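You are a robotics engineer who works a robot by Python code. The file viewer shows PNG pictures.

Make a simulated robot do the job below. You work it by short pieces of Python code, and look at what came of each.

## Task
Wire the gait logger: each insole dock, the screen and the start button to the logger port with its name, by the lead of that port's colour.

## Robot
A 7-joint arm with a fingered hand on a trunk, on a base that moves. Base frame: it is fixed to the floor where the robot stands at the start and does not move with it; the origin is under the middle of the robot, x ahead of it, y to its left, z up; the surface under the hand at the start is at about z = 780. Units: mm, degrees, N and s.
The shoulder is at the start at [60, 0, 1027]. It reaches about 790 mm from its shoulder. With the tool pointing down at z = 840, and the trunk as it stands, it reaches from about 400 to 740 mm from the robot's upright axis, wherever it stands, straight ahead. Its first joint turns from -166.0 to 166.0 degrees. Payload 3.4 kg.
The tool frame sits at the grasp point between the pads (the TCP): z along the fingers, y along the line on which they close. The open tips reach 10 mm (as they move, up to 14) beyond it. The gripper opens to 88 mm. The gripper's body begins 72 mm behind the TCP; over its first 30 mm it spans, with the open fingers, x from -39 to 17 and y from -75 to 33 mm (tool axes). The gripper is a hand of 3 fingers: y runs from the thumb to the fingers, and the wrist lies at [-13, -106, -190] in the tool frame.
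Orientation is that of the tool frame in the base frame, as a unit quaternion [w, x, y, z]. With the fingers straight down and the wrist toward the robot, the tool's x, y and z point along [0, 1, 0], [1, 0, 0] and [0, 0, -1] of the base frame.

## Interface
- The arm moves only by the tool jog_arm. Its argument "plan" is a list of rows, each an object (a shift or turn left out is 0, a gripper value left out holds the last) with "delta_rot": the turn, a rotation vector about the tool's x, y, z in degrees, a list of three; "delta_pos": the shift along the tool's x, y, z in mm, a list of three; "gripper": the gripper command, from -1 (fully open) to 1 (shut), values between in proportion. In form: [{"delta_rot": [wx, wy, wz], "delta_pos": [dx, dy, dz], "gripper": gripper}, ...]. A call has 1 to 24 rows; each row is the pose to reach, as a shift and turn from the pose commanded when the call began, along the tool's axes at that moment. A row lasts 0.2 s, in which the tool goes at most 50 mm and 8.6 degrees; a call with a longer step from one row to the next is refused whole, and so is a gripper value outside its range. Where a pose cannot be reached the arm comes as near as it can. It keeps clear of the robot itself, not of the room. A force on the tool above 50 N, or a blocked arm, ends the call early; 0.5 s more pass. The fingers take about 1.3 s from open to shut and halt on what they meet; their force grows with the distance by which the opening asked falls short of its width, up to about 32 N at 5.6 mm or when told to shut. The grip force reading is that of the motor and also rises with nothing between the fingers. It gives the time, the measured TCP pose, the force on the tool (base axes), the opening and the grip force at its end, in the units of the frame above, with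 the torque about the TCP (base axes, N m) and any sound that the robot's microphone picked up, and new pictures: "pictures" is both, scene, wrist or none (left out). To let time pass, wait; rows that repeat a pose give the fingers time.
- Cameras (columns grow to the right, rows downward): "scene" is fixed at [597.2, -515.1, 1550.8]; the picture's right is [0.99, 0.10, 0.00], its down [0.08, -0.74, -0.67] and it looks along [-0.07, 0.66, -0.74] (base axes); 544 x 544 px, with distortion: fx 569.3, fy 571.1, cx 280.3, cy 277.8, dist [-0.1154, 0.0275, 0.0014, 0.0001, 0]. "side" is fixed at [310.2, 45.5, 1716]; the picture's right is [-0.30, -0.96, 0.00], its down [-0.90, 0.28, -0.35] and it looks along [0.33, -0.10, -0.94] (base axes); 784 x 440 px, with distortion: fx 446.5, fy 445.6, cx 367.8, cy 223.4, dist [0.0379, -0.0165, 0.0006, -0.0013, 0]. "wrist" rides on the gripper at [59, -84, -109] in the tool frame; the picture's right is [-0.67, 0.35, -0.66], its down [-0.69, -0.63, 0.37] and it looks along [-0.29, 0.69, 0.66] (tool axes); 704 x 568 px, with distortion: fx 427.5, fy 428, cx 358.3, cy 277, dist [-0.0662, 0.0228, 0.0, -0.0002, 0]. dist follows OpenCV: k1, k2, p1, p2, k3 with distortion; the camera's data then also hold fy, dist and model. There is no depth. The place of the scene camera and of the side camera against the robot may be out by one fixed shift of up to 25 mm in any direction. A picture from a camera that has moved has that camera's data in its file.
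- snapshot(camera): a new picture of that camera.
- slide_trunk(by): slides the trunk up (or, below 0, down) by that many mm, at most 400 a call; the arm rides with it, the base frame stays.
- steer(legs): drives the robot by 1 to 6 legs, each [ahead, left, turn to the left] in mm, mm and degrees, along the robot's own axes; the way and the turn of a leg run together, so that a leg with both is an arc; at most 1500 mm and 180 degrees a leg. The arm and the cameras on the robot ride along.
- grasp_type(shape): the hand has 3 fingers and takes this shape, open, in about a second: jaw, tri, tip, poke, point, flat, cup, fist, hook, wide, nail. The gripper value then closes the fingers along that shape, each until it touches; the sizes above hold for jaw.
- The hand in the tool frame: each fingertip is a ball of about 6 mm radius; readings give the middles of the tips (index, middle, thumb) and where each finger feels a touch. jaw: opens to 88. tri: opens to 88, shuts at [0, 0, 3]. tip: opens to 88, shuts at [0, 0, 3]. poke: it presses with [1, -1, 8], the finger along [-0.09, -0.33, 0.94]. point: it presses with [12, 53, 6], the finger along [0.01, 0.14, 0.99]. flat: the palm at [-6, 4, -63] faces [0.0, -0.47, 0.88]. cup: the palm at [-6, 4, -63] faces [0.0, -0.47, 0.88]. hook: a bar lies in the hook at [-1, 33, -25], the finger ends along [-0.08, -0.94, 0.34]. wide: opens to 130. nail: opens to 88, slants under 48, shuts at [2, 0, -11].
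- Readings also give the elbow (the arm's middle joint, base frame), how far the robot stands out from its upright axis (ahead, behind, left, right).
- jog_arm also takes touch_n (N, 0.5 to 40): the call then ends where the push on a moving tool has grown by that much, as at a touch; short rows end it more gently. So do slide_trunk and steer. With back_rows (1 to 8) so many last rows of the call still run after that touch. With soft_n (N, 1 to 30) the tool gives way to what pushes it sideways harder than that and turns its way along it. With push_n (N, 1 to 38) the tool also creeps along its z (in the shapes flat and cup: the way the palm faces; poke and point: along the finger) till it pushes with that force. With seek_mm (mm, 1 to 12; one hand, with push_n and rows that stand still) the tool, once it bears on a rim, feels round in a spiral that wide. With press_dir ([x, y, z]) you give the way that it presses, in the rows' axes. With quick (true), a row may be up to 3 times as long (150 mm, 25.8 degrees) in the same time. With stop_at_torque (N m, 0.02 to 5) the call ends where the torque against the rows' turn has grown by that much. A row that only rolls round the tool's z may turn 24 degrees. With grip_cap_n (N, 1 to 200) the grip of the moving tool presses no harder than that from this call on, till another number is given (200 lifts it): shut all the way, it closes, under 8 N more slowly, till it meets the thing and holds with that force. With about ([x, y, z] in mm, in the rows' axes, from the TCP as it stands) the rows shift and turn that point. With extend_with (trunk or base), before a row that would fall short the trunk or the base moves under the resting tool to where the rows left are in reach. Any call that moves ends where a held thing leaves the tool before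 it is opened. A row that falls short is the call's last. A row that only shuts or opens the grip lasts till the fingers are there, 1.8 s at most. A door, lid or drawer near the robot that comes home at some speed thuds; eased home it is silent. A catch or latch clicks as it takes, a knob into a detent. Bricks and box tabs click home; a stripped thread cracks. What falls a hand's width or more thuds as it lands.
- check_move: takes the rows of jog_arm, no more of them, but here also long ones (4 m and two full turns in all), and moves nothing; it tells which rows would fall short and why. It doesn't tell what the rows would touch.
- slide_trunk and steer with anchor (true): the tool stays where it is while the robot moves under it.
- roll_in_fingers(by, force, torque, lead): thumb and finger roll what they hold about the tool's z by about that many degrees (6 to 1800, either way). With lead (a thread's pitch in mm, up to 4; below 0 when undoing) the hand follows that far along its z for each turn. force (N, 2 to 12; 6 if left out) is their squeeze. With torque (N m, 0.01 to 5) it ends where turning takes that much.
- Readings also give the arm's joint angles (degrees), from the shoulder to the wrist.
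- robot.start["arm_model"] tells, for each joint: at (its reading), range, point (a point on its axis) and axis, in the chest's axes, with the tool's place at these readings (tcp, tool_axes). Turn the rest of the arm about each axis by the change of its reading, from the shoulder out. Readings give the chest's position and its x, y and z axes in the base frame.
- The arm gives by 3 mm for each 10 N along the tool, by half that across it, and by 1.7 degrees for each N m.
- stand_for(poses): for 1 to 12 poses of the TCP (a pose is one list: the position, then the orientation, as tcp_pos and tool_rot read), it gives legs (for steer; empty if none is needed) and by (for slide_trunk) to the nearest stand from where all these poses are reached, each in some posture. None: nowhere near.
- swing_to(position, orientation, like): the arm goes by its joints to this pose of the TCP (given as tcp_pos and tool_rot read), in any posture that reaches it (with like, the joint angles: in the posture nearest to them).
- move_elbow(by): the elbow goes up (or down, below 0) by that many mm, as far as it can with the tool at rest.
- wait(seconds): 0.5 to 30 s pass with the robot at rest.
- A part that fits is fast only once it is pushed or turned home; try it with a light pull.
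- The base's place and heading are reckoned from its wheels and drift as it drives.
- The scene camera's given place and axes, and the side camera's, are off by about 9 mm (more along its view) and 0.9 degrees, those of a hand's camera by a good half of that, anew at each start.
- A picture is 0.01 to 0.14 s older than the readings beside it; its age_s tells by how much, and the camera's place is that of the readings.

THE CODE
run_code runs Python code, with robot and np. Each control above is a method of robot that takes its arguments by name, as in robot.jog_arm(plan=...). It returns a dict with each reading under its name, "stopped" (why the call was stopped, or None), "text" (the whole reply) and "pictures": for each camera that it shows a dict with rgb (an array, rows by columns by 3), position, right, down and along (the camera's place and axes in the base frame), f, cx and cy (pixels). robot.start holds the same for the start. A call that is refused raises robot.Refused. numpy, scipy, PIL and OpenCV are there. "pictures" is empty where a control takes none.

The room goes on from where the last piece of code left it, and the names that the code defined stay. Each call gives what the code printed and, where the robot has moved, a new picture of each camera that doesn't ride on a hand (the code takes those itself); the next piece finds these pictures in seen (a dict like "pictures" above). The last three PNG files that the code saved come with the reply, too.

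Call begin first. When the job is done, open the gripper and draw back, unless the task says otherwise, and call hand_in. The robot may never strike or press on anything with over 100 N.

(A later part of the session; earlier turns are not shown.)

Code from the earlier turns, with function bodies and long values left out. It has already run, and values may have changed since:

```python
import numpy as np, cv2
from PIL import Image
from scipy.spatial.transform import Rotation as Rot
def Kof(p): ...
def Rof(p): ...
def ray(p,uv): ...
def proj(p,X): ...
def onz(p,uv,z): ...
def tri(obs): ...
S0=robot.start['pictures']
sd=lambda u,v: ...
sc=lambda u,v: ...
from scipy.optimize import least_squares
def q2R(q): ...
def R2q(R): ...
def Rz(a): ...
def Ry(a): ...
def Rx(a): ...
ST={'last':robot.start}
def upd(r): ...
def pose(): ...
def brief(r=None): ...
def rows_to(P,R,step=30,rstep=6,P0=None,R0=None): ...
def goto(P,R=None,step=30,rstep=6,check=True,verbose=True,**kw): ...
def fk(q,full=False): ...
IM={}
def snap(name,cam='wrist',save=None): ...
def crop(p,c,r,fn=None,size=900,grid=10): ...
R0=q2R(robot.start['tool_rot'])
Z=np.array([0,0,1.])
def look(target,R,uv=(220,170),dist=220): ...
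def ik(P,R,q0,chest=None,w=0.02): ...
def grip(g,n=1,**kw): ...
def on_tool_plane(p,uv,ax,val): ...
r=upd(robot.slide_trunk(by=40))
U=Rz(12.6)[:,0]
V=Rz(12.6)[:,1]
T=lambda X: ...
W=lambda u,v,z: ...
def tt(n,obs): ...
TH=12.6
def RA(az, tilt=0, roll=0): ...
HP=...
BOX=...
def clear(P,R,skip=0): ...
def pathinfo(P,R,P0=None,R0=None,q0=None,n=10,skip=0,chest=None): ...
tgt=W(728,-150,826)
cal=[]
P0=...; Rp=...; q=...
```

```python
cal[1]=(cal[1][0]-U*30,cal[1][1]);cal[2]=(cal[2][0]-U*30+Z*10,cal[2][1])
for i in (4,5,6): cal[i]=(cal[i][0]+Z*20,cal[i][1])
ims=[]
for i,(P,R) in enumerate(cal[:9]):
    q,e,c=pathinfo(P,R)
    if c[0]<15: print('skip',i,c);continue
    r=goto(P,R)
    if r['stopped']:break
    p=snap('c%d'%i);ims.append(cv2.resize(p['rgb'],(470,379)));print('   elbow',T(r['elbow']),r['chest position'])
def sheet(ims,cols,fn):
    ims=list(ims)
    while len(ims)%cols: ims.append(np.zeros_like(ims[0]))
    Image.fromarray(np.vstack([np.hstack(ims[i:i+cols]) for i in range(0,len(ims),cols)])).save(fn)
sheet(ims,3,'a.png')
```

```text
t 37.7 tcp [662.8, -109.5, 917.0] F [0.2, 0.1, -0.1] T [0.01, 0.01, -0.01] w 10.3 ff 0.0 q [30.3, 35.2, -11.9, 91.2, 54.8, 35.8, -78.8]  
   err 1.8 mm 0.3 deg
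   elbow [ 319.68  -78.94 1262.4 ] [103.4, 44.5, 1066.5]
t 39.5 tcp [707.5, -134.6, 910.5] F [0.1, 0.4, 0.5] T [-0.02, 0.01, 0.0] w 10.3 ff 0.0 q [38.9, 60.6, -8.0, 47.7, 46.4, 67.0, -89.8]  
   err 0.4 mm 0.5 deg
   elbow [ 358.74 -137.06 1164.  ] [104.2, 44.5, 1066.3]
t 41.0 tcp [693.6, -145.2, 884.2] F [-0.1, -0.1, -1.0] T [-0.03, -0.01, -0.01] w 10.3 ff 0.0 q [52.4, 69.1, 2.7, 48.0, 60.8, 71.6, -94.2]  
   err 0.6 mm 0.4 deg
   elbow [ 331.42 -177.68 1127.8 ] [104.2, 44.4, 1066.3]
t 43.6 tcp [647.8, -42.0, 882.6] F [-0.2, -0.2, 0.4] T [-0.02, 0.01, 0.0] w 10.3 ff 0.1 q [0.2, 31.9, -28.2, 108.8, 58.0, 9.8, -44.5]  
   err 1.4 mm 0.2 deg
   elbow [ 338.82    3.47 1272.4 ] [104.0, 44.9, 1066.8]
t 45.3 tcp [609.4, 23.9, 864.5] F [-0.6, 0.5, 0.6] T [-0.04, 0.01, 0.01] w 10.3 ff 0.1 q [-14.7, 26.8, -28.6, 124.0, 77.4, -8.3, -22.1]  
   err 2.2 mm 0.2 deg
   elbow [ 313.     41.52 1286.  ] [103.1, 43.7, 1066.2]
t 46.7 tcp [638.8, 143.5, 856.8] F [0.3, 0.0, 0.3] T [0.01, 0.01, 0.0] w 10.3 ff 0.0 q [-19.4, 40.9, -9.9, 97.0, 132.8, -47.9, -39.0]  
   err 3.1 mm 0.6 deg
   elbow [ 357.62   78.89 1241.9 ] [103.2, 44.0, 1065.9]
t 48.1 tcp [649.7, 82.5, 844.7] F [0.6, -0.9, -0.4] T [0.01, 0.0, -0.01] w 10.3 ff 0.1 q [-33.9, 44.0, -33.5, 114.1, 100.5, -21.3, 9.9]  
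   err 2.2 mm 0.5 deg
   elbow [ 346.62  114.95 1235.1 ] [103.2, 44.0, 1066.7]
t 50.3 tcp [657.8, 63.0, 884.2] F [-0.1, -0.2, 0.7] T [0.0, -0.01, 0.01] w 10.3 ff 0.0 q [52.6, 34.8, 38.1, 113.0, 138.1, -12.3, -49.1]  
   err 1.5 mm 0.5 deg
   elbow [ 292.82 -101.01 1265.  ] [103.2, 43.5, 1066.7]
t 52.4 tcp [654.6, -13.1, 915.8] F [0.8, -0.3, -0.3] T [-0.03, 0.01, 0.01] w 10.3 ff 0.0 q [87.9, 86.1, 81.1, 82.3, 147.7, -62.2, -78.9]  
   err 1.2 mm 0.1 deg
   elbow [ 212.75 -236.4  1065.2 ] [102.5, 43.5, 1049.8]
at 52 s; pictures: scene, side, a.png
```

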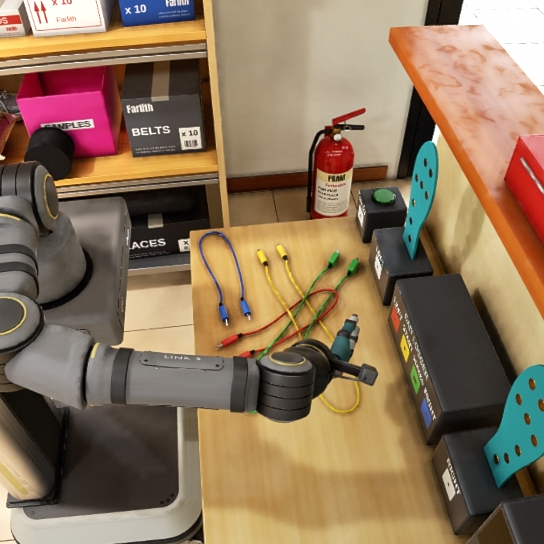

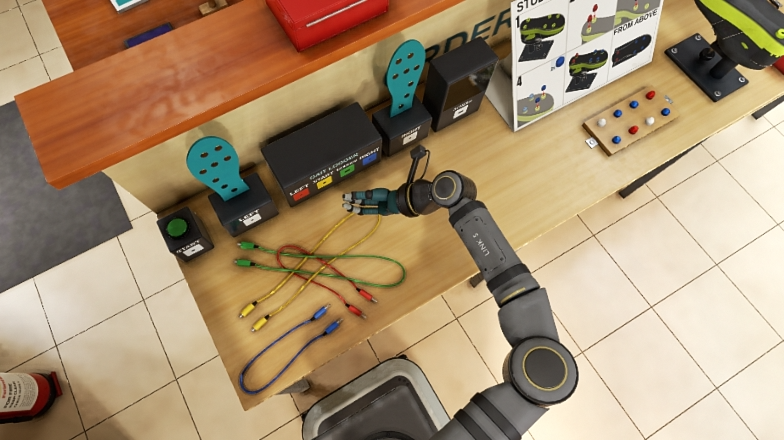

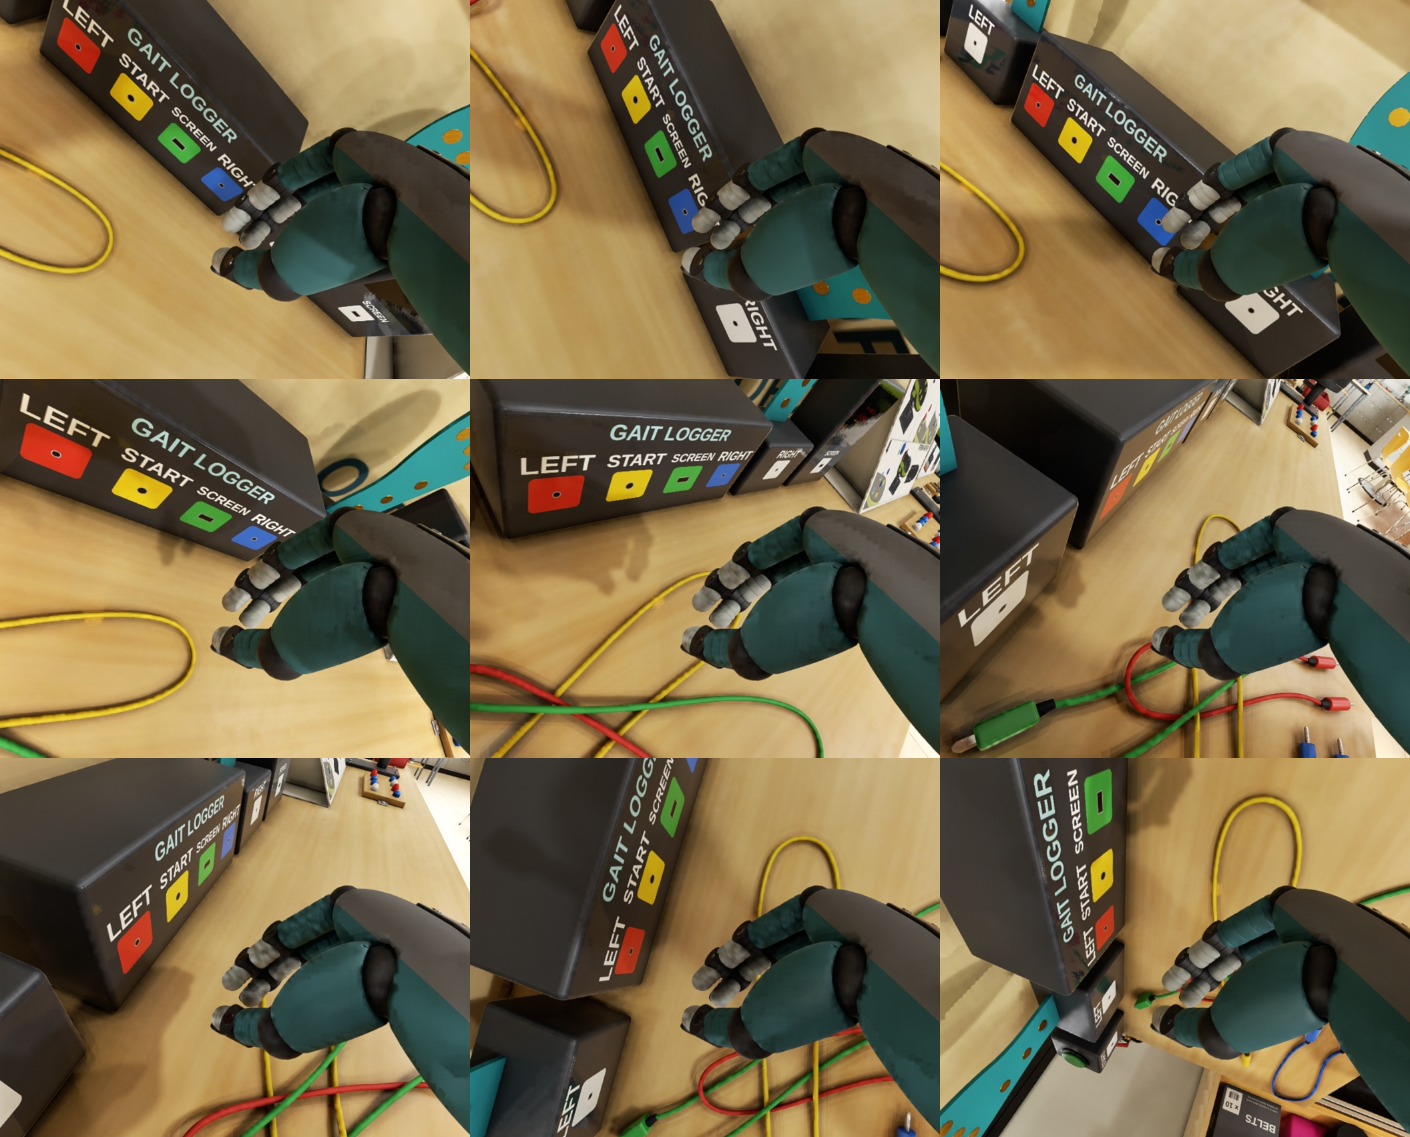

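```python
PORT={'START':W(728,160,826),'LEFT':W(728,29,826),'red':W(728,-88,826),'yel':W(728,-146,827),'grn':W(728,-203,827),'blu':W(728,-261,828),'RIGHT':W(730,-370,828),'SCREEN':W(736,-510,828)}
def rect(p,C,half=30,k=6):
    s=(np.arange(2*half*k)+0.5)/k-half
    gx,gy=np.meshgrid(s,s);X=C[None]-gx.reshape(-1,1)*V-gy.reshape(-1,1)*Z
    uv=proj(p,X).reshape(len(s),len(s),2).astype(np.float32)
    return cv2.remap(p['rgb'],uv[...,0],uv[...,1],cv2.INTER_CUBIC)
def platemask(im,name):
    h=cv2.cvtColor(im,cv2.COLOR_RGB2HSV).astype(int);H,S,Vv=h[...,0],h[...,1],h[...,2]
    if name=='red': m=((H<10)|(H>170))&(S>130)&(Vv>100)
    elif name=='yel': m=(H>18)&(H<35)&(S>170)&(Vv>140)
    elif name=='grn': m=(H>45)&(H<75)&(S>100)&(Vv>90)
    elif name=='blu': m=(H>100)&(H<125)&(S>100)&(Vv>100)
    else: m=(S<60)&(Vv>150)
    return m.astype(np.uint8)
def findport(p,name,C=None,half=32,k=6,dbg=None):
    C=PORT[name] if C is None else C
    if (C-p['position'])@p['along']<40: return None
    uv=proj(p,C)
    if not(8<uv[0]<696 and 8<uv[1]<560): return None
    if np.degrees(np.arccos((C-p['position'])@p['along']/np.linalg.norm(C-p['position'])))>50: return None
    im=rect(p,C,half,k);m=platemask(im,name)
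    m=cv2.morphologyEx(m,cv2.MORPH_OPEN,np.ones((9,9),np.uint8))
    cs,_=cv2.findContours(m,cv2.RETR_EXTERNAL,cv2.CHAIN_APPROX_NONE)
    if not cs: return None
    c=max(cs,key=cv2.contourArea);A=cv2.contourArea(c)/k/k
    if A<350: return None
    x,y,w,hh=cv2.boundingRect(c)
    full=np.zeros_like(m);cv2.drawContours(full,[cv2.convexHull(c)],-1,1,-1)
    M=cv2.moments(full);cx,cy=M['m10']/M['m00'],M['m01']/M['m00']
    # dark hole near the middle
    g=im.astype(float).max(2);yy,xx=np.mgrid[:g.shape[0],:g.shape[1]]
    inner=cv2.erode(full,np.ones((4*k,4*k),np.uint8))>0
    bg=np.median(g[inner]);lo=g[inner].min()
    if bg-lo<25: return None
    wgt=np.clip((bg-g)/(bg-lo)-0.35,0,0.45)*inner
    hx,hy=(wgt*xx).sum()/wgt.sum(),(wgt*yy).sum()/wgt.sum()
    X=C-((hx+.5)/k-half)*V-((hy+.5)/k-half)*Z
    if dbg is not None:
        d=im.copy();cv2.drawMarker(d,(int(hx),int(hy)),(255,0,255),0,12);dbg.append(cv2.resize(d,(160,160)))
    return dict(uv=proj(p,X),X=X,A=A,wh=(w/k,hh/k),off=np.array([hx-cx,hy-cy])/k)
OBS=[];dbg=[]
for k_ in ['v1','v2','v3','v4','v5','v6','v7','v8','hw']+['c%d'%i for i in range(9)]:
    for n in PORT:
        f=findport(IM[k_],n,dbg=dbg)
        if f: print(k_,n,T(f['X']),round(f['A']),np.round(f['wh'],1),f['off']);OBS.append((k_,n,f))
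sheet(dbg,9,'a.png')
```

```text
v1 START [728.   167.85 820.9 ] 1170 [36.7 33.3] [-0.21  0.36]
v1 LEFT [728.    31.6  823.89] 1131 [36. 33.] [0.09 0.32]
v1 red [728.   -98.26 826.3 ] 398 [14.5 33.7] [2.08 1.01]
v2 LEFT [728.    31.25 821.83] 1190 [37.  33.5] [-0.09  0.27]
v2 red [728.   -86.94 824.64] 1159 [36.2 33.5] [0.03 0.27]
v2 grn [ 728.   -197.34  827.13] 602 [27.  33.2] [ 4.55 -1.31]
v3 red [728.   -86.56 825.64] 1200 [37.  33.8] [-0.07  0.19]
v3 yel [ 728.   -144.44  826.92] 1131 [36.  32.8] [-0.1   0.29]
v3 grn [ 728.   -201.54  828.13] 1124 [35.7 32.8] [0.04 0.3 ]
v4 yel [ 728.   -143.91  825.42] 1175 [36.8 33.3] [-0.2   0.23]
v4 grn [ 728.   -202.27  826.69] 1175 [36.7 33.5] [-0.06  0.18]
v4 blu [ 728.   -259.76  827.92] 1135 [35.8 33. ] [0.03 0.29]
v5 blu [ 728.   -259.68  827.  ] 1088 [36.7 33.2] [-1.01 -0.48]
v5 RIGHT [ 730.   -367.09  827.64] 1110 [35.8 32.5] [0.04 0.2 ]
v5 SCREEN [ 736.   -501.4   823.97] 397 [14.8 32.5] [4.68 0.39]
v6 red [728.   -83.62 824.83] 1179 [36.8 33.3] [0.01 0.18]
v6 yel [ 728.   -140.99  825.54] 1130 [36.  32.7] [0.03 0.14]
v6 grn [ 728.   -197.85  826.26] 1157 [36.3 33.2] [0.17 0.06]
v7 LEFT [728.    31.26 826.31] 1136 [36.  32.8] [0.11 0.18]
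v7 yel [ 728.   -138.02  828.7 ] 425 [17.3 29.7] [ 6.  -1.8]
v8 START [728.   165.84 823.23] 1174 [36.8 33. ] [-0.27  0.26]
v8 LEFT [728.    32.83 826.92] 1012 [35.7 34.8] [-3.12 -0.64]
v8 red [728.   -84.92 828.6 ] 633 [25.5 33. ] [-6.42  1.55]
v8 yel [ 728.   -139.51  829.62] 1077 [35.  32.5] [0.35 0.15]
v8 grn [ 728.   -193.76  830.73] 1102 [35.5 33. ] [0.54 0.23]
hw red [728.   -83.59 820.36] 1314 [38.5 36.3] [0.02 1.76]
hw yel [ 728.   -142.13  823.88] 1181 [37.  34.3] [-0.15  0.35]
hw grn [ 728.   -200.36  825.86] 1187 [36.7 34.3] [-0.09  0.55]
hw blu [ 728.   -258.17  827.82] 1159 [36.5 34. ] [-0.03  0.54]
hw RIGHT [ 730.   -365.23  828.74] 1140 [36.  33.7] [0.11 0.5 ]
hw SCREEN [ 736.   -495.76  827.29] 534 [28.8 51.7] [3.28 3.31]
c0 red [728.   -87.43 824.67] 1199 [37.3 33.7] [-0.08  0.25]
c0 yel [ 728.   -146.09  826.12] 1139 [36.2 33. ] [-0.18  0.3 ]
c0 grn [ 728.   -203.89  827.54] 1152 [36.3 33.3] [-0.11  0.15]
c0 blu [ 728.   -261.04  828.9 ] 1100 [35.5 32.5] [0.37 0.3 ]
c0 SCREEN [ 736.   -509.4   826.56] 1129 [35.8 33.2] [0.49 0.37]
c1 red [728.   -89.19 826.17] 1233 [38.2 34.2] [-0.25  0.26]
c1 yel [ 728.   -148.13  827.79] 1138 [36.5 32.8] [-0.26  0.36]
c1 grn [ 728.   -206.28  829.41] 1110 [35.8 32.5] [-0.13  0.35]
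c1 blu [ 728.   -263.53  830.99] 912 [35.  31.3] [ 1.33 -0.73]
c1 RIGHT [ 730.   -368.83  831.71] 1066 [34.7 32.2] [0.17 0.24]
c2 LEFT [728.    30.77 822.6 ] 1210 [38.3 33.2] [-0.62  0.31]
c2 red [728.   -90.89 824.87] 1216 [38.  33.3] [-0.31  0.21]
c2 yel [ 728.   -149.67  825.99] 1144 [36.7 32.7] [-0.33  0.17]
c2 grn [ 728.   -207.72  827.05] 1138 [36.3 32.5] [-0.12  0.23]
c2 blu [ 728.   -265.12  828.16] 806 [35.8 31.7] [ 1.12 -1.12]
c2 RIGHT [ 730.   -370.87  828.8 ] 953 [34.8 31.8] [-1.5  -0.59]
c3 red [728.   -87.43 823.42] 1199 [36.8 33.8] [0.01 0.16]
c3 yel [ 728.   -145.44  824.7 ] 1143 [36.  33.2] [0.11 0.22]
c3 grn [ 728.   -202.47  825.93] 1127 [35.5 33. ] [0.23 0.27]
c3 blu [ 728.   -258.48  827.11] 1117 [35.5 33. ] [0.44 0.42]
c4 red [728.   -85.69 828.51] 1108 [35.8 32.5] [0.12 0.3 ]
c4 yel [ 728.   -141.98  829.78] 1071 [35. 32.] [0.16 0.34]
c4 grn [ 728.   -197.35  831.02] 1088 [35.  32.7] [0.34 0.29]
c4 blu [ 728.   -251.8   832.26] 1015 [34.  31.5] [0.71 0.44]
c4 RIGHT [ 730.   -354.34  832.44] 1021 [33.7 31.8] [-0.39  0.24]
c4 SCREEN [ 736.   -499.67  828.98] 1084 [35.5 32.8] [1.07 0.16]
c5 LEFT [728.    33.23 828.85] 1012 [34.5 32.7] [0.39 1.36]
c5 red [728.   -73.84 836.88] 651 [27.5 27.5] [2.21 1.35]
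c5 RIGHT [ 730.   -393.63  854.42] 382 [25.  18.8] [ 2.92 -3.16]
c6 red [728.   -83.2  826.62] 1131 [35.7 33.5] [0.21 0.42]
c6 yel [ 728.   -138.01  828.81] 1028 [34.3 32.7] [0.51 0.39]
c6 grn [ 728.   -191.34  830.96] 890 [31.8 30.3] [1.24 0.79]
c6 RIGHT [ 730.  -344.5  833.8] 602 [21. 31.] [-3.64  0.6 ]
c6 SCREEN [ 736.   -491.89  829.99] 865 [29.3 32.7] [-0.28  0.48]
c7 LEFT [728.    34.29 823.35] 1159 [37.8 32.5] [-0.58  0.74]
c7 red [728.   -86.13 828.19] 1137 [36.5 33. ] [0.18 0.56]
c7 yel [ 728.   -143.3   830.53] 1046 [35.2 31.7] [0.04 0.64]
c7 grn [ 728.   -199.36  832.71] 996 [34.3 31.3] [0.59 0.83]
c8 START [728.   166.36 827.87] 1175 [39.7 32. ] [-1.53  0.6 ]
c8 LEFT [728.    27.23 829.97] 1149 [38.3 32.3] [-0.64  0.69]
c8 red [728.   -91.59 831.63] 1188 [38.2 33.2] [-0.29  0.43]
c8 yel [ 728.   -149.12  832.43] 1080 [36.2 31.5] [-0.45  0.49]
c8 grn [ 728.   -206.23  833.27] 1077 [35.7 31.7] [-0.12  0.49]
at 52 s; pictures: a.png
```

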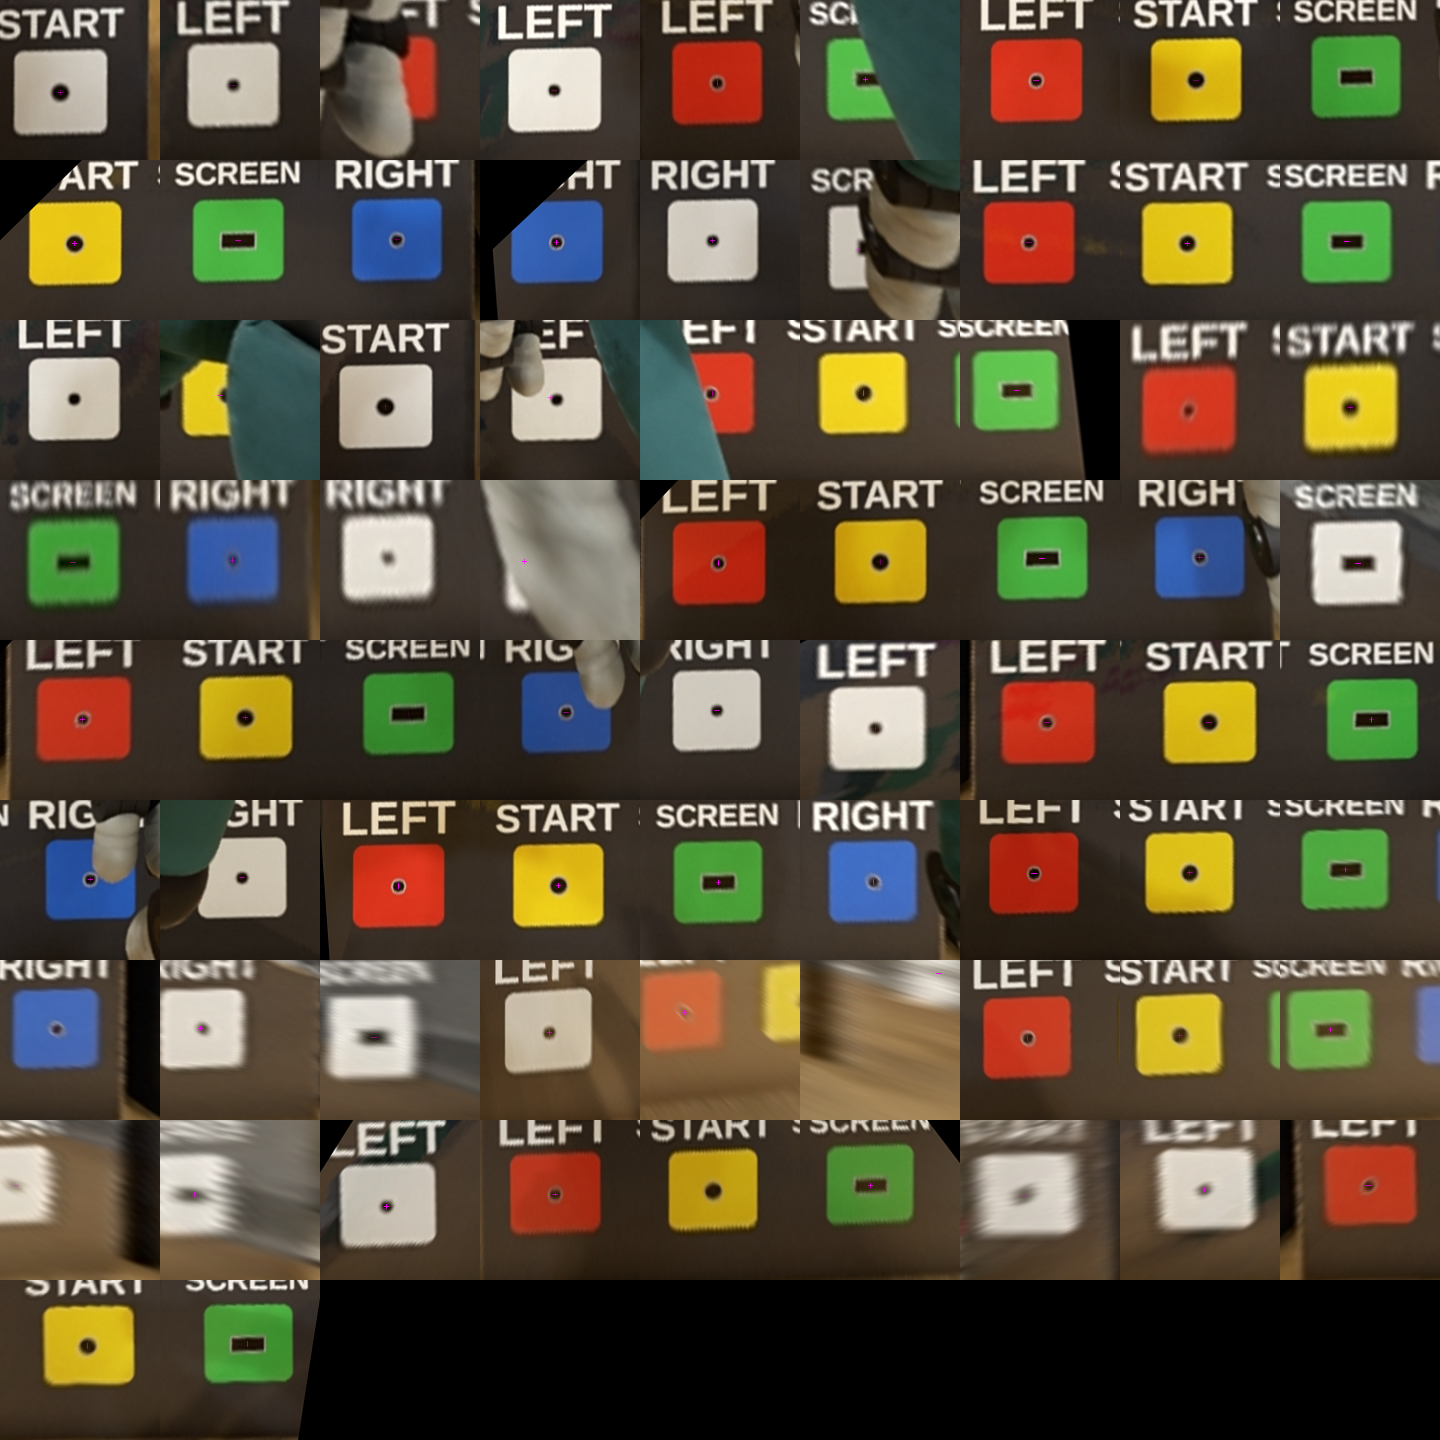

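```python
bad={('v1','red'),('v2','grn'),('v5','SCREEN'),('v7','yel'),('v8','LEFT'),('v8','red'),('hw','SCREEN'),('hw','red'),('c5','RIGHT'),('c6','RIGHT'),('c4','RIGHT'),('c6','SCREEN'),('c5','red')}
GO=[(k,n,f['uv']) for k,n,f in OBS if (k,n) not in bad]
names=list(PORT)
Ts=np.array([IM[k]['Rt'].T@(IM[k]['position']-IM[k]['tcp']) for k in IM if k[0] in 'vc']);print(Ts.mean(0),Ts.std(0))
Rs=Rot.from_matrix([Rof(IM[k])@IM[k]['Rt'] for k in IM if k[0] in 'vc']);camR=Rs.mean().as_matrix();print((Rs*Rs.mean().inv()).as_rotvec(degrees=True).std(0))
camT=Ts.mean(0)
def corr(p,x,mode):
    q=dict(p)
    Rc=Rof(p);pos=np.array(p['position'])
    Rt_=camR@p['Rt'].T;pt=p['tcp']+p['Rt']@camT
    if mode=='tcp': Rc=Rt_;pos=pt
    if mode=='avg': pos=(pos+pt)/2
    q['position']=pos+Rc.T@x[:3];Rc=Rot.from_rotvec(x[3:6],degrees=True).as_matrix()@Rc
    q['right'],q['down'],q['along']=Rc;return q
def res(x,mode):
    out=[];P=x[9:].reshape(-1,3)
    for k,n,uv in GO:
        X=P[names.index(n)]
        if k[0]!='c': X=Rz(x[8])@X+np.array([x[6],x[7],0])
        out+=list(proj(corr(IM[k],x,mode),X)-uv)
    return np.array(out)
x0=np.r_[np.zeros(9),np.array([PORT[n] for n in names]).ravel()]
SOL={}
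for mode in['cam','tcp','avg']:
    s=least_squares(res,x0,args=(mode,),loss='soft_l1');SOL[mode]=s
    J=s.jac;sg=np.sqrt(np.diag(np.linalg.inv(J.T@J)))*s.fun.std()
    print(mode,'rms',s.fun.std(),s.x[:9],sg[:9]);print(np.array([T(X) for X in s.x[9:].reshape(-1,3)]))
for (k,n,uv),e in zip(GO,SOL['cam'].fun.reshape(-1,2)): print(k,n,e,end=' | ')
```

```text
[  58.91  -84.04 -109.78] [0.73 0.83 0.76]
[0.1  0.06 0.06]
cam rms 1.0759040868025824 [-2.78 -2.96  1.97  0.33 -0.44 -0.58 -0.63 -5.69  0.53] [0.54 0.6  0.43 0.12 0.1  0.09 0.4  2.74 0.2 ]
[[ 729.14  164.5   826.63]
 [ 731.06   29.97  825.54]
 [ 731.35  -87.58  825.  ]
 [ 732.09 -145.5   824.91]
 [ 732.58 -203.52  824.76]
 [ 732.94 -261.39  825.06]
 [ 733.67 -369.29  825.34]
 [ 735.39 -509.05  825.32]]
tcp rms 0.874458402689787 [-1.63 -3.23  1.08  0.47 -0.34 -0.6   0.1  -3.44  0.36] [0.45 0.43 0.36 0.09 0.09 0.07 0.32 2.07 0.15]
[[ 729.1   165.22  826.47]
 [ 730.33   30.4   825.75]
 [ 730.53  -88.05  825.58]
 [ 731.16 -145.96  825.59]
 [ 731.7  -203.99  825.45]
 [ 731.64 -261.63  825.83]
 [ 731.26 -369.3   827.25]
 [ 736.18 -515.3   822.16]]
avg rms 0.7808918611077729 [-2.36 -3.    1.62  0.36 -0.41 -0.64 -0.22 -5.12  0.49] [0.39 0.41 0.3  0.08 0.07 0.06 0.27 1.84 0.14]
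[[ 729.08  164.73  827.21]
 [ 730.81   30.09  825.73]
 [ 730.91  -87.76  825.48]
 [ 731.64 -145.68  825.34]
 [ 732.08 -203.66  825.18]
 [ 732.4  -261.49  825.34]
 [ 733.41 -369.7   825.15]
 [ 734.77 -509.34  825.08]]
v1 START [0.99 0.09] | v1 LEFT [ 0.99 -0.42] | v2 LEFT [ 0.47 -2.6 ] | v2 red [ 0.86 -1.22] | v3 red [-1.44  0.64] | v3 yel [-0.82  0.15] | v3 grn [-0.59 -0.13] | v4 yel [-0.68  0.23] | v4 grn [-0.25  0.04] | v4 blu [ 0.09 -0.62] | v5 blu [-0.05  0.43] | v5 RIGHT [ 0.37 -0.23] | v6 red [1.76 0.69] | v6 yel [1.66 0.42] | v6 grn [1.43 0.33] | v7 LEFT [-0.73  1.29] | v8 START [-0.5  -0.34] | v8 yel [ 0.55 -0.29] | v8 grn [ 0.5  -0.73] | hw yel [-0.47  0.53] | hw grn [-0.25  0.35] | hw blu [-0.19 -0.03] | hw RIGHT [ 0.04 -0.36] | c0 red [0.69 0.11] | c0 yel [0.72 0.03] | c0 grn [0.57 0.27] | c0 blu [ 0.44 -0.02] | c0 SCREEN [ 0.34 -0.32] | c1 red [0.09 0.91] | c1 yel [0.3  0.98] | c1 grn [0.06 1.01] | c1 blu [-0.    0.62] | c1 RIGHT [-0.04  0.75] | c2 LEFT [-0.3  -0.59] | c2 red [-1.51 -0.27] | c2 yel [-1.27 -0.17] | c2 grn [-1.22  0.06] | c2 blu [-1.16 -0.27] | c2 RIGHT [-0.7  -0.24] | c3 red [ 0.04 -3.45] | c3 yel [ 0.6  -3.03] | c3 grn [ 0.87 -2.37] | c3 blu [ 1.37 -2.09] | c4 red [-0.84  4.25] | c4 yel [-0.79  3.2 ] | c4 grn [-0.58  2.76] | c4 blu [-0.24  2.14] | c4 SCREEN [0.01 0.67] | c5 LEFT [0.62 2.25] | c6 red [ 0.64 -0.62] | c6 yel [ 0.31 -0.72] | c6 grn [ 0.41 -0.52] | c7 LEFT [-2.22 -1.14] | c7 red [-1.02  0.25] | c7 yel [-1.44  0.19] | c7 grn [-1.43  0.15] | c8 START [ 0.15 -0.25] | c8 LEFT [-0.18 -0.97] | c8 red [ 0.88 -0.39] | c8 yel [ 0.52 -0.27] | c8 grn [0.62 0.09] |
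at 52 s; pictures: none, as the robot has not moved
```

```python
def avgpose(p):
    Rc=Rot.from_matrix([Rof(p),camR@p['Rt'].T]).mean().as_matrix()
    pos=(np.array(p['position'])+p['tcp']+p['Rt']@camT)/2
    return pos,Rc
def mk(p,pos,Rc):
    q=dict(p);q['position']=pos;q['right'],q['down'],q['along']=Rc;return q
keys=sorted({k for k,_,_ in GO});AP={k:avgpose(IM[k]) for k in keys}
def ports_from(y):
    z,u0,v0,th,sp=y[:5];d=np.array([-np.sin(np.radians(th)),np.cos(np.radians(th)),0]);P={}
    for i,n in enumerate(['red','yel','grn','blu']): P[n]=W(u0,v0,z)-d*sp*i
    for i,n in enumerate(['START','LEFT','RIGHT','SCREEN']): P[n]=W(y[5+2*i],y[6+2*i],z)
    return P
def res2(x):
    P=ports_from(x[9:22]);nu=x[22:].reshape(-1,6);out=[];cams={}
    for k,n_ in zip(keys,nu):
        pos,Rc=AP[k];cams[k]=mk(IM[k],pos+Rc.T@x[:3]+n_[:3],Rot.from_rotvec(x[3:6]+n_[3:],degrees=True).as_matrix()@Rc)
    for k,n,uv in GO:
        X=P[n]
        if k[0]!='c': X=Rz(x[8])@X+np.array([x[6],x[7],0])
        out+=list((proj(cams[k],X)-uv)/0.2)
    return np.r_[out,nu[:,:3].ravel()/0.45,nu[:,3:].ravel()/0.05]
x0=np.r_[SOL['avg'].x[:9],825.3,731,-87.8,13,58,729,165,731,30,733,-369.5,735,-509,np.zeros(6*len(keys))]
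s=least_squares(res2,x0,loss='soft_l1');J=s.jac;sg=np.sqrt(np.diag(np.linalg.inv(J.T@J)))
print(s.x[:22]);print(sg[:22]);print('pix rms',s.fun[:2*len(GO)].std()*0.2,'nuis',s.x[22:].reshape(-1,6).std(0))
CX=s.x[:6].copy();PORT=ports_from(s.x[9:22]);B0=s.x[6:9].copy()
camT2=camT+camR.T@CX[:3];camR2=Rot.from_rotvec(CX[3:6],degrees=True).as_matrix()@camR
print(camT2,camR2)
def fix(p):
    pos,Rc=avgpose(p);q=mk(p,pos+Rc.T@CX[:3],Rot.from_rotvec(CX[3:6],degrees=True).as_matrix()@Rc)
    q['Rt']=Rc.T@camR;q['tcp']=pos-q['Rt']@camT;q['fixed']=True;return q
def toolcam(p): return mk(p,camT2,camR2)
IMraw=dict(IM)
for k in IM:
    if k[0] in 'vc' or k=='hw': IM[k]=fix(IM[k])
def snap(name,cam='wrist',save=None):
    p=dict(robot.snapshot(camera=cam)['pictures'][cam]);p['tcp'],p['Rt']=pose()
    if cam=='wrist': IMraw[name]=p;p=fix(p)
    IM[name]=p
    if save: Image.fromarray(p['rgb']).save(save)
    return p
p=IM['c3'];im=p['rgb'].copy();pc=toolcam(p)
q=dict(p);im=crop(p,(350,355),60,None);k=900/120
for X in [[4.8,10.8,3],[-8.6,11,3],[0,-10.8,2.7]]:
    uv=proj(pc,X);r_=6*427.5/((np.array(X)-camT2)@camR2[2]);cv2.circle(im,(int((uv[0]-290+.5)*k),int((uv[1]-295+.5)*k)),int(r_*k),(255,0,255),1)
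Image.fromarray(im).save('a.png')
```

```text
[  -2.67   -2.5     1.69    0.25   -0.51   -0.56   -0.08   -1.24    0.19  825.26  731.13  -87.94   13.12   57.95  728.88  165.04  730.11   30.04  733.77
 -369.72  734.92 -509.98]
[0.38 0.31 0.46 0.05 0.05 0.06 0.36 0.79 0.06 0.39 0.31 0.25 0.07 0.07 0.49 0.44 0.37 0.33 0.43 0.35 0.63 0.79]
pix rms 0.04152729023762949 nuis [0.37 0.24 0.33 0.02 0.02 0.02]
[  61.93  -82.23 -107.83] [[-0.67  0.34 -0.66]
 [-0.68 -0.64  0.37]
 [-0.29  0.69  0.66]]
at 52 s; pictures: a.png
```

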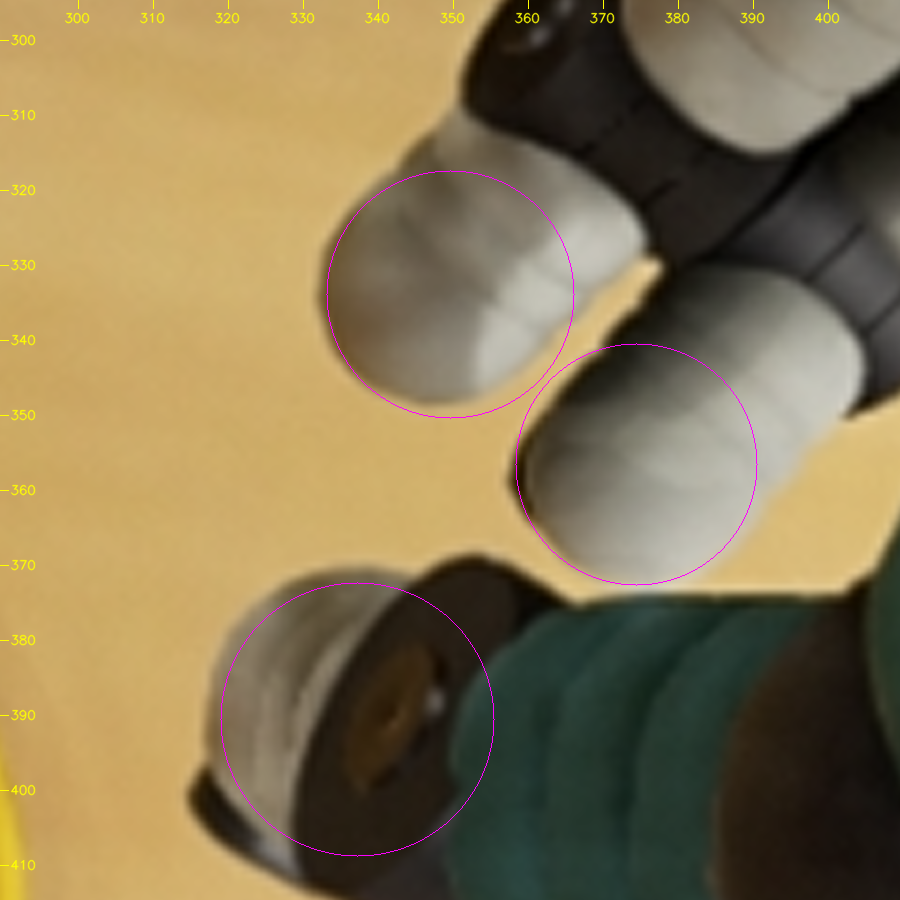

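```python
def safego(P,R,minc=10,skip=0,**kw):
    q,e,c=pathinfo(P,R,skip=skip)
    if c[0]<minc or e>3: print('REFUSED',q,e,c);raise RuntimeError('path')
    r=goto(P,R,**kw)
    if r['stopped'] and 'touch_n' not in kw: raise RuntimeError('stopped')
    return r
safego(W(600,-60,920),RA(50,20,20))
safego(W(540,70,870),RA(100,10))
p=snap('y_a',save='a.png')
safego(W(560,90,850),RA(50,10))
p=snap('y_b',save='b.png')
```

```text
t 56.1 tcp [598.5, 71.7, 918.9] F [0.5, 0.1, -0.2] T [0.0, 0.01, -0.02] w 10.3 ff 0.1 q [83.0, 58.8, 86.2, 112.9, 106.6, -53.3, -100.0]  
   err 1.3 mm 0.5 deg
t 58.6 tcp [511.7, 186.4, 869.1] F [1.2, 0.4, -0.4] T [-0.02, 0.02, 0.0] w 10.3 ff 0.0 q [80.4, 58.9, 84.1, 137.9, 75.9, -33.5, -112.9]  
   err 0.9 mm 0.4 deg
t 60.9 tcp [528.3, 209.2, 851.4] F [0.0, 0.2, -0.3] T [-0.02, 0.03, -0.02] w 10.3 ff 0.1 q [51.6, 61.8, 78.4, 132.5, 66.1, -75.8, -48.0]  
   err 2.1 mm 0.3 deg
at 61 s; pictures: scene, side, a.png, b.png
```

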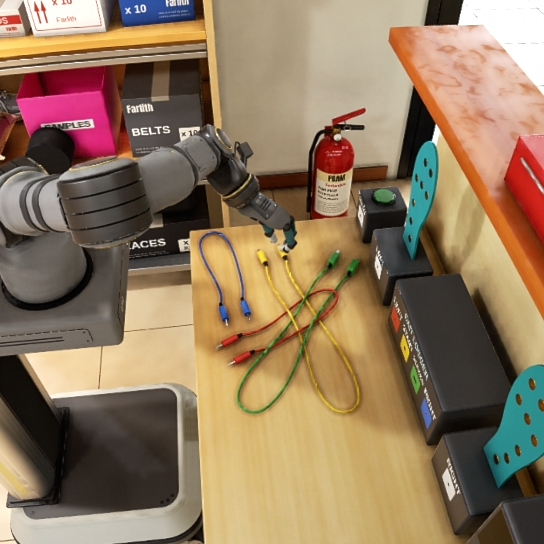

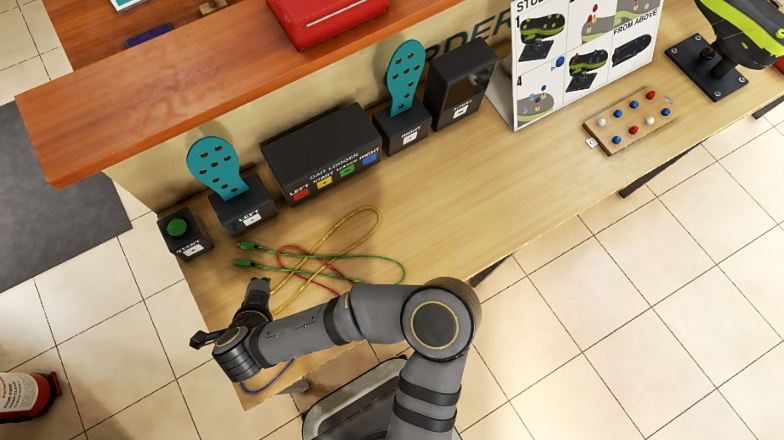

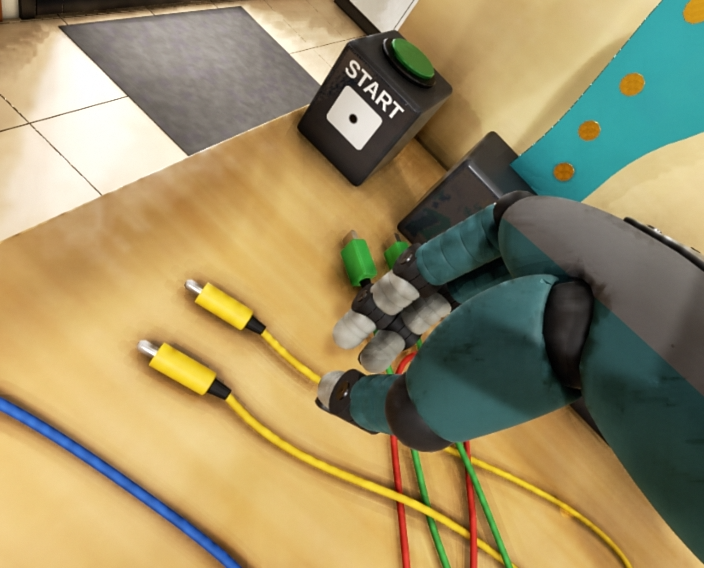

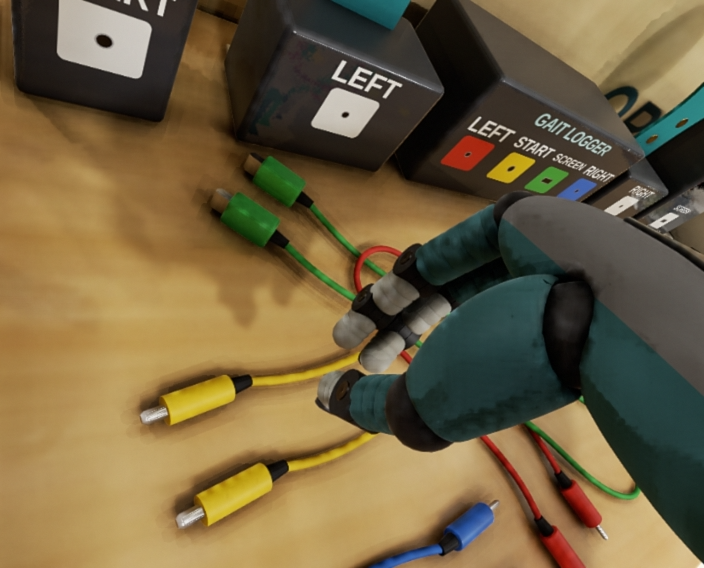

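```python
def cmask(rgb,col):
    h=cv2.cvtColor(rgb,cv2.COLOR_RGB2HSV).astype(int);H,S,Vv=h[...,0],h[...,1],h[...,2]
    if col=='yel': m=(H>=21)&(H<35)&(S>175)&(Vv>90)
    elif col=='red': m=((H<8)|(H>170))&(S>140)&(Vv>60)
    elif col=='grn': m=(H>35)&(H<80)&(S>100)&(Vv>40)
    elif col=='blu': m=(H>100)&(H<125)&(S>90)&(Vv>50)
    return m.astype(np.uint8)
def basis(a):
    a=a/np.linalg.norm(a);b=np.cross([0,0,1.],a);b/=np.linalg.norm(b);return a,b,np.cross(a,b)
ANG=np.linspace(0,2*np.pi,32,endpoint=False)
def ring(C,a,r):
    a,b,c=basis(a);return C+r*(np.outer(np.cos(ANG),b)+np.outer(np.sin(ANG),c))
def hull(p,X): return cv2.convexHull(proj(p,X).astype(np.float32))
def sdist(h,pts): return np.array([cv2.pointPolygonTest(h,(float(u),float(v)),True) for u,v in pts])
def contour(p,col,seed,up=4,rad=70):
    u0=int(max(0,seed[0]-rad));v0=int(max(0,seed[1]-rad));sub=p['rgb'][v0:int(seed[1]+rad),u0:int(seed[0]+rad)]
    big=cv2.resize(sub,None,fx=up,fy=up,interpolation=cv2.INTER_CUBIC);m=cmask(big,col)
    m=cv2.morphologyEx(m,cv2.MORPH_OPEN,cv2.getStructuringElement(cv2.MORPH_ELLIPSE,(3*up+1,3*up+1)))
    cs,_=cv2.findContours(m,cv2.RETR_EXTERNAL,cv2.CHAIN_APPROX_NONE)
    sp=((seed[0]-u0)*up,(seed[1]-v0)*up);c=max(cs,key=lambda c:cv2.pointPolygonTest(c,(float(sp[0]),float(sp[1])),True))[:,0].astype(float)
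    c=(c+.5)/up-.5+[u0,v0];return c[::max(1,len(c)//120)]
def dirv(az,el=0): return Rz(TH+az)@np.array([np.cos(np.radians(el)),0,np.sin(np.radians(el))])
DIM={'yel':dict(r=6,L=28,rp=2.75,Lp=10),'red':dict(r=5.5,L=28,rp=1.75,Lp=14),'blu':dict(r=5.5,L=28,rp=1.75,Lp=14)}
def drawplug(p,C,a,d,rad=60,size=600,extra=None):
    c=proj(p,C+a*3);im=crop(p,c,rad,None,size=size);k=size/(2*rad);o=np.array([int(round(c[0]-rad)),int(round(c[1]-rad))])
    f=lambda uv:np.round(((np.array(uv).reshape(-1,2)-o)*k+(k-1)/2)*16).astype(np.int32)
    F=C+a*d['L']/2
    for h in [hull(p,np.vstack([ring(C-a*d['L']/2,a,d['r']),ring(F,a,d['r'])])),hull(p,np.vstack([ring(F,a,d['rp']),ring(F+a*d['Lp'],a,d['rp'])]))]:
        cv2.polylines(im,[f(h)],True,(255,0,255),1,cv2.LINE_AA,4)
    if extra is not None:
        for e in f(extra): cv2.circle(im,(int(e[0]/16),int(e[1]/16)),1,(0,255,255),-1)
    return im
def fitcyl(views,col,C0,az0,free_dim=False,zfix=None,el_sig=1.0):
    d=dict(DIM[col]);cons=[contour(p,col,s if s is not None else proj(p,C0)) for p,s in views]
    def f(x):
        C=x[:3];a=dirv(x[3],x[4]);r,L=(x[5],x[6]) if free_dim else (d['r'],d['L'])
        X=np.vstack([ring(C-a*L/2,a,r),ring(C+a*L/2,a,r)])
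        o=[sdist(hull(p,X),c) for (p,_),c in zip(views,cons)]
        return np.r_[np.concatenate(o),x[4]/el_sig,0 if zfix is None else (C[2]-zfix)*8]
    x0=np.r_[C0,az0,0,[d['r'],d['L']] if free_dim else []]
    def jac(x):
        return np.array([(f(x+e*0.05)-f(x-e*0.05))/0.1 for e in np.eye(len(x))]).T
    s=least_squares(f,x0,jac,loss='soft_l1',f_scale=2);s=least_squares(f,s.x,jac,loss='cauchy',f_scale=0.7)
    if free_dim: d['r'],d['L']=s.x[5:7]
    return s.x,d,[drawplug(p,s.x[:3],dirv(s.x[3],s.x[4]),d,extra=c) for (p,_),c in zip(views,cons)]
x,d,i1=fitcyl([(IM['y_a'],(183,368)),(IM['y_b'],(234,494))],'yel',W(532,110,790),105,True);print(T(x[:3]),x[3:])
x,d,i2=fitcyl([(IM['y_a'],(224,305)),(IM['y_b'],(198,398))],'yel',W(570,120,790),105,True);print(T(x[:3]),x[3:])
sheet(i1+i2,2,'a.png')
```

```text
[533.75 114.42 790.41] [104.29   1.91   3.71  26.64]
[572.75 123.58 787.49] [103.4   -4.24   3.34  26.44]
at 61 s; pictures: a.png
```

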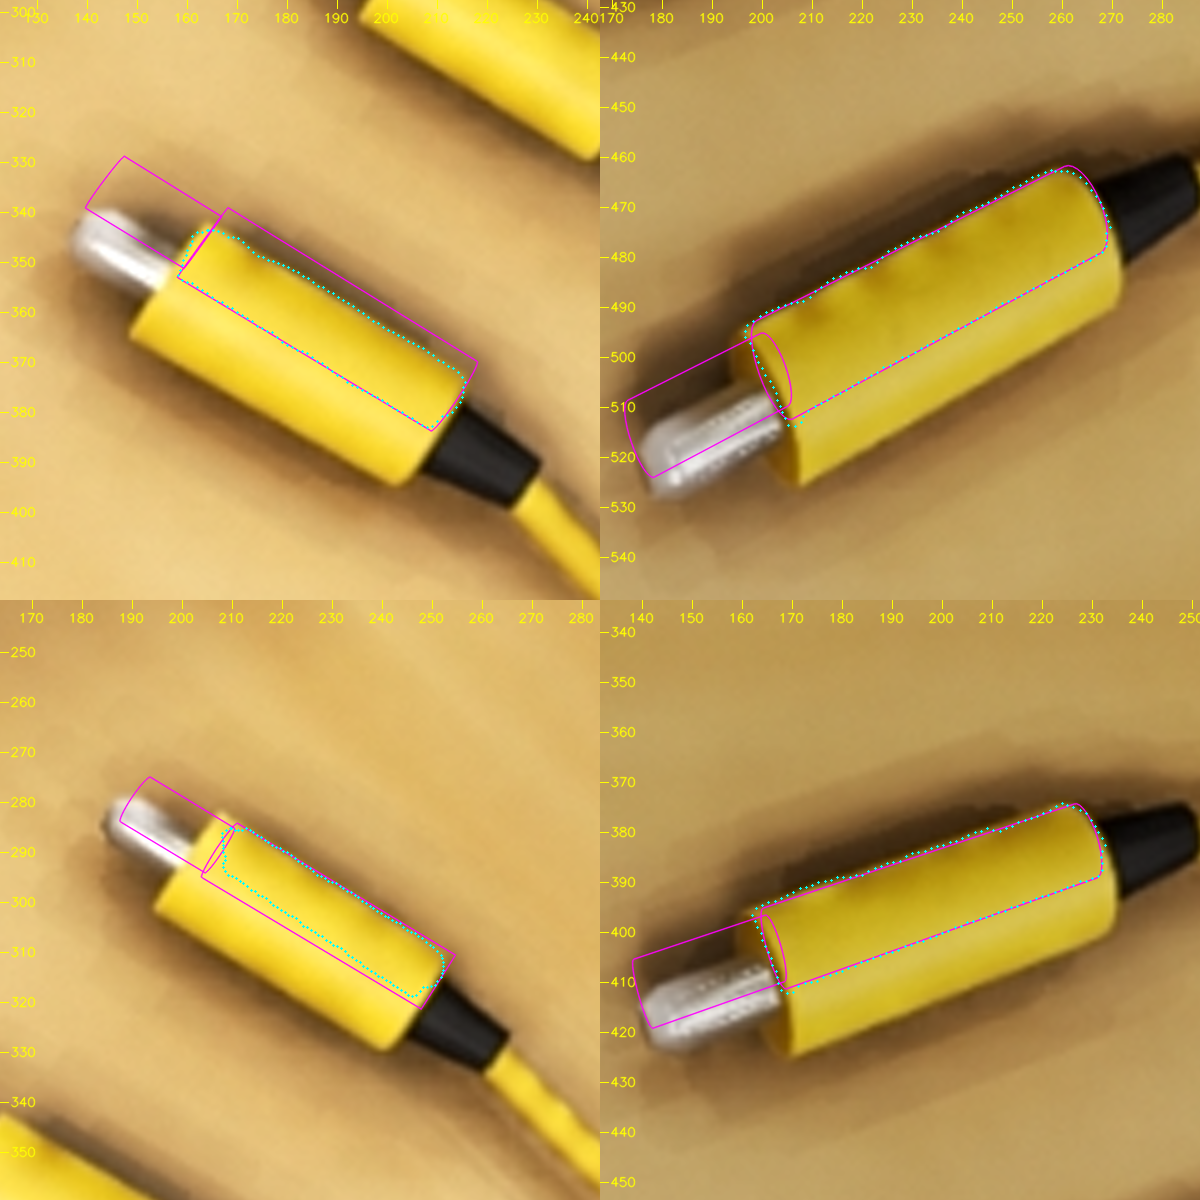

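```python
_cm=cmask
def cmask(rgb,col):
    if col=='yel':
        f=rgb.astype(float);return (((f[...,1]-f[...,2])/(f[...,0]+20)>0.42)&(f[...,0]>f[...,1]*0.95)&(f[...,0]>70)).astype(np.uint8)
    return _cm(rgb,col)
x2,d,i1=fitcyl([(IM['y_a'],(183,368)),(IM['y_b'],(234,494))],'yel',W(532,110,790),105,True);print(T(x2[:3]),x2[3:])
x1,d,i2=fitcyl([(IM['y_a'],(224,305)),(IM['y_b'],(198,398))],'yel',W(570,120,790),105,True);print(T(x1[:3]),x1[3:])
x,d,i3=fitcyl([(IM['v6'],(129,440)),(IM['c5'],(598,487))],'red',W(458,-75,790),-168,True);print(T(x[:3]),x[3:])
sheet(i1+i2+i3,2,'a.png')
```

```text
[531.56 113.29 785.5 ] [104.51  -1.52   6.33  27.5 ]
[570.68 123.37 784.98] [103.41  -4.18   6.45  27.69]
[457.63 -68.82 782.53] [-153.48    0.41   -6.09   28.7 ]
at 61 s; pictures: a.png
```

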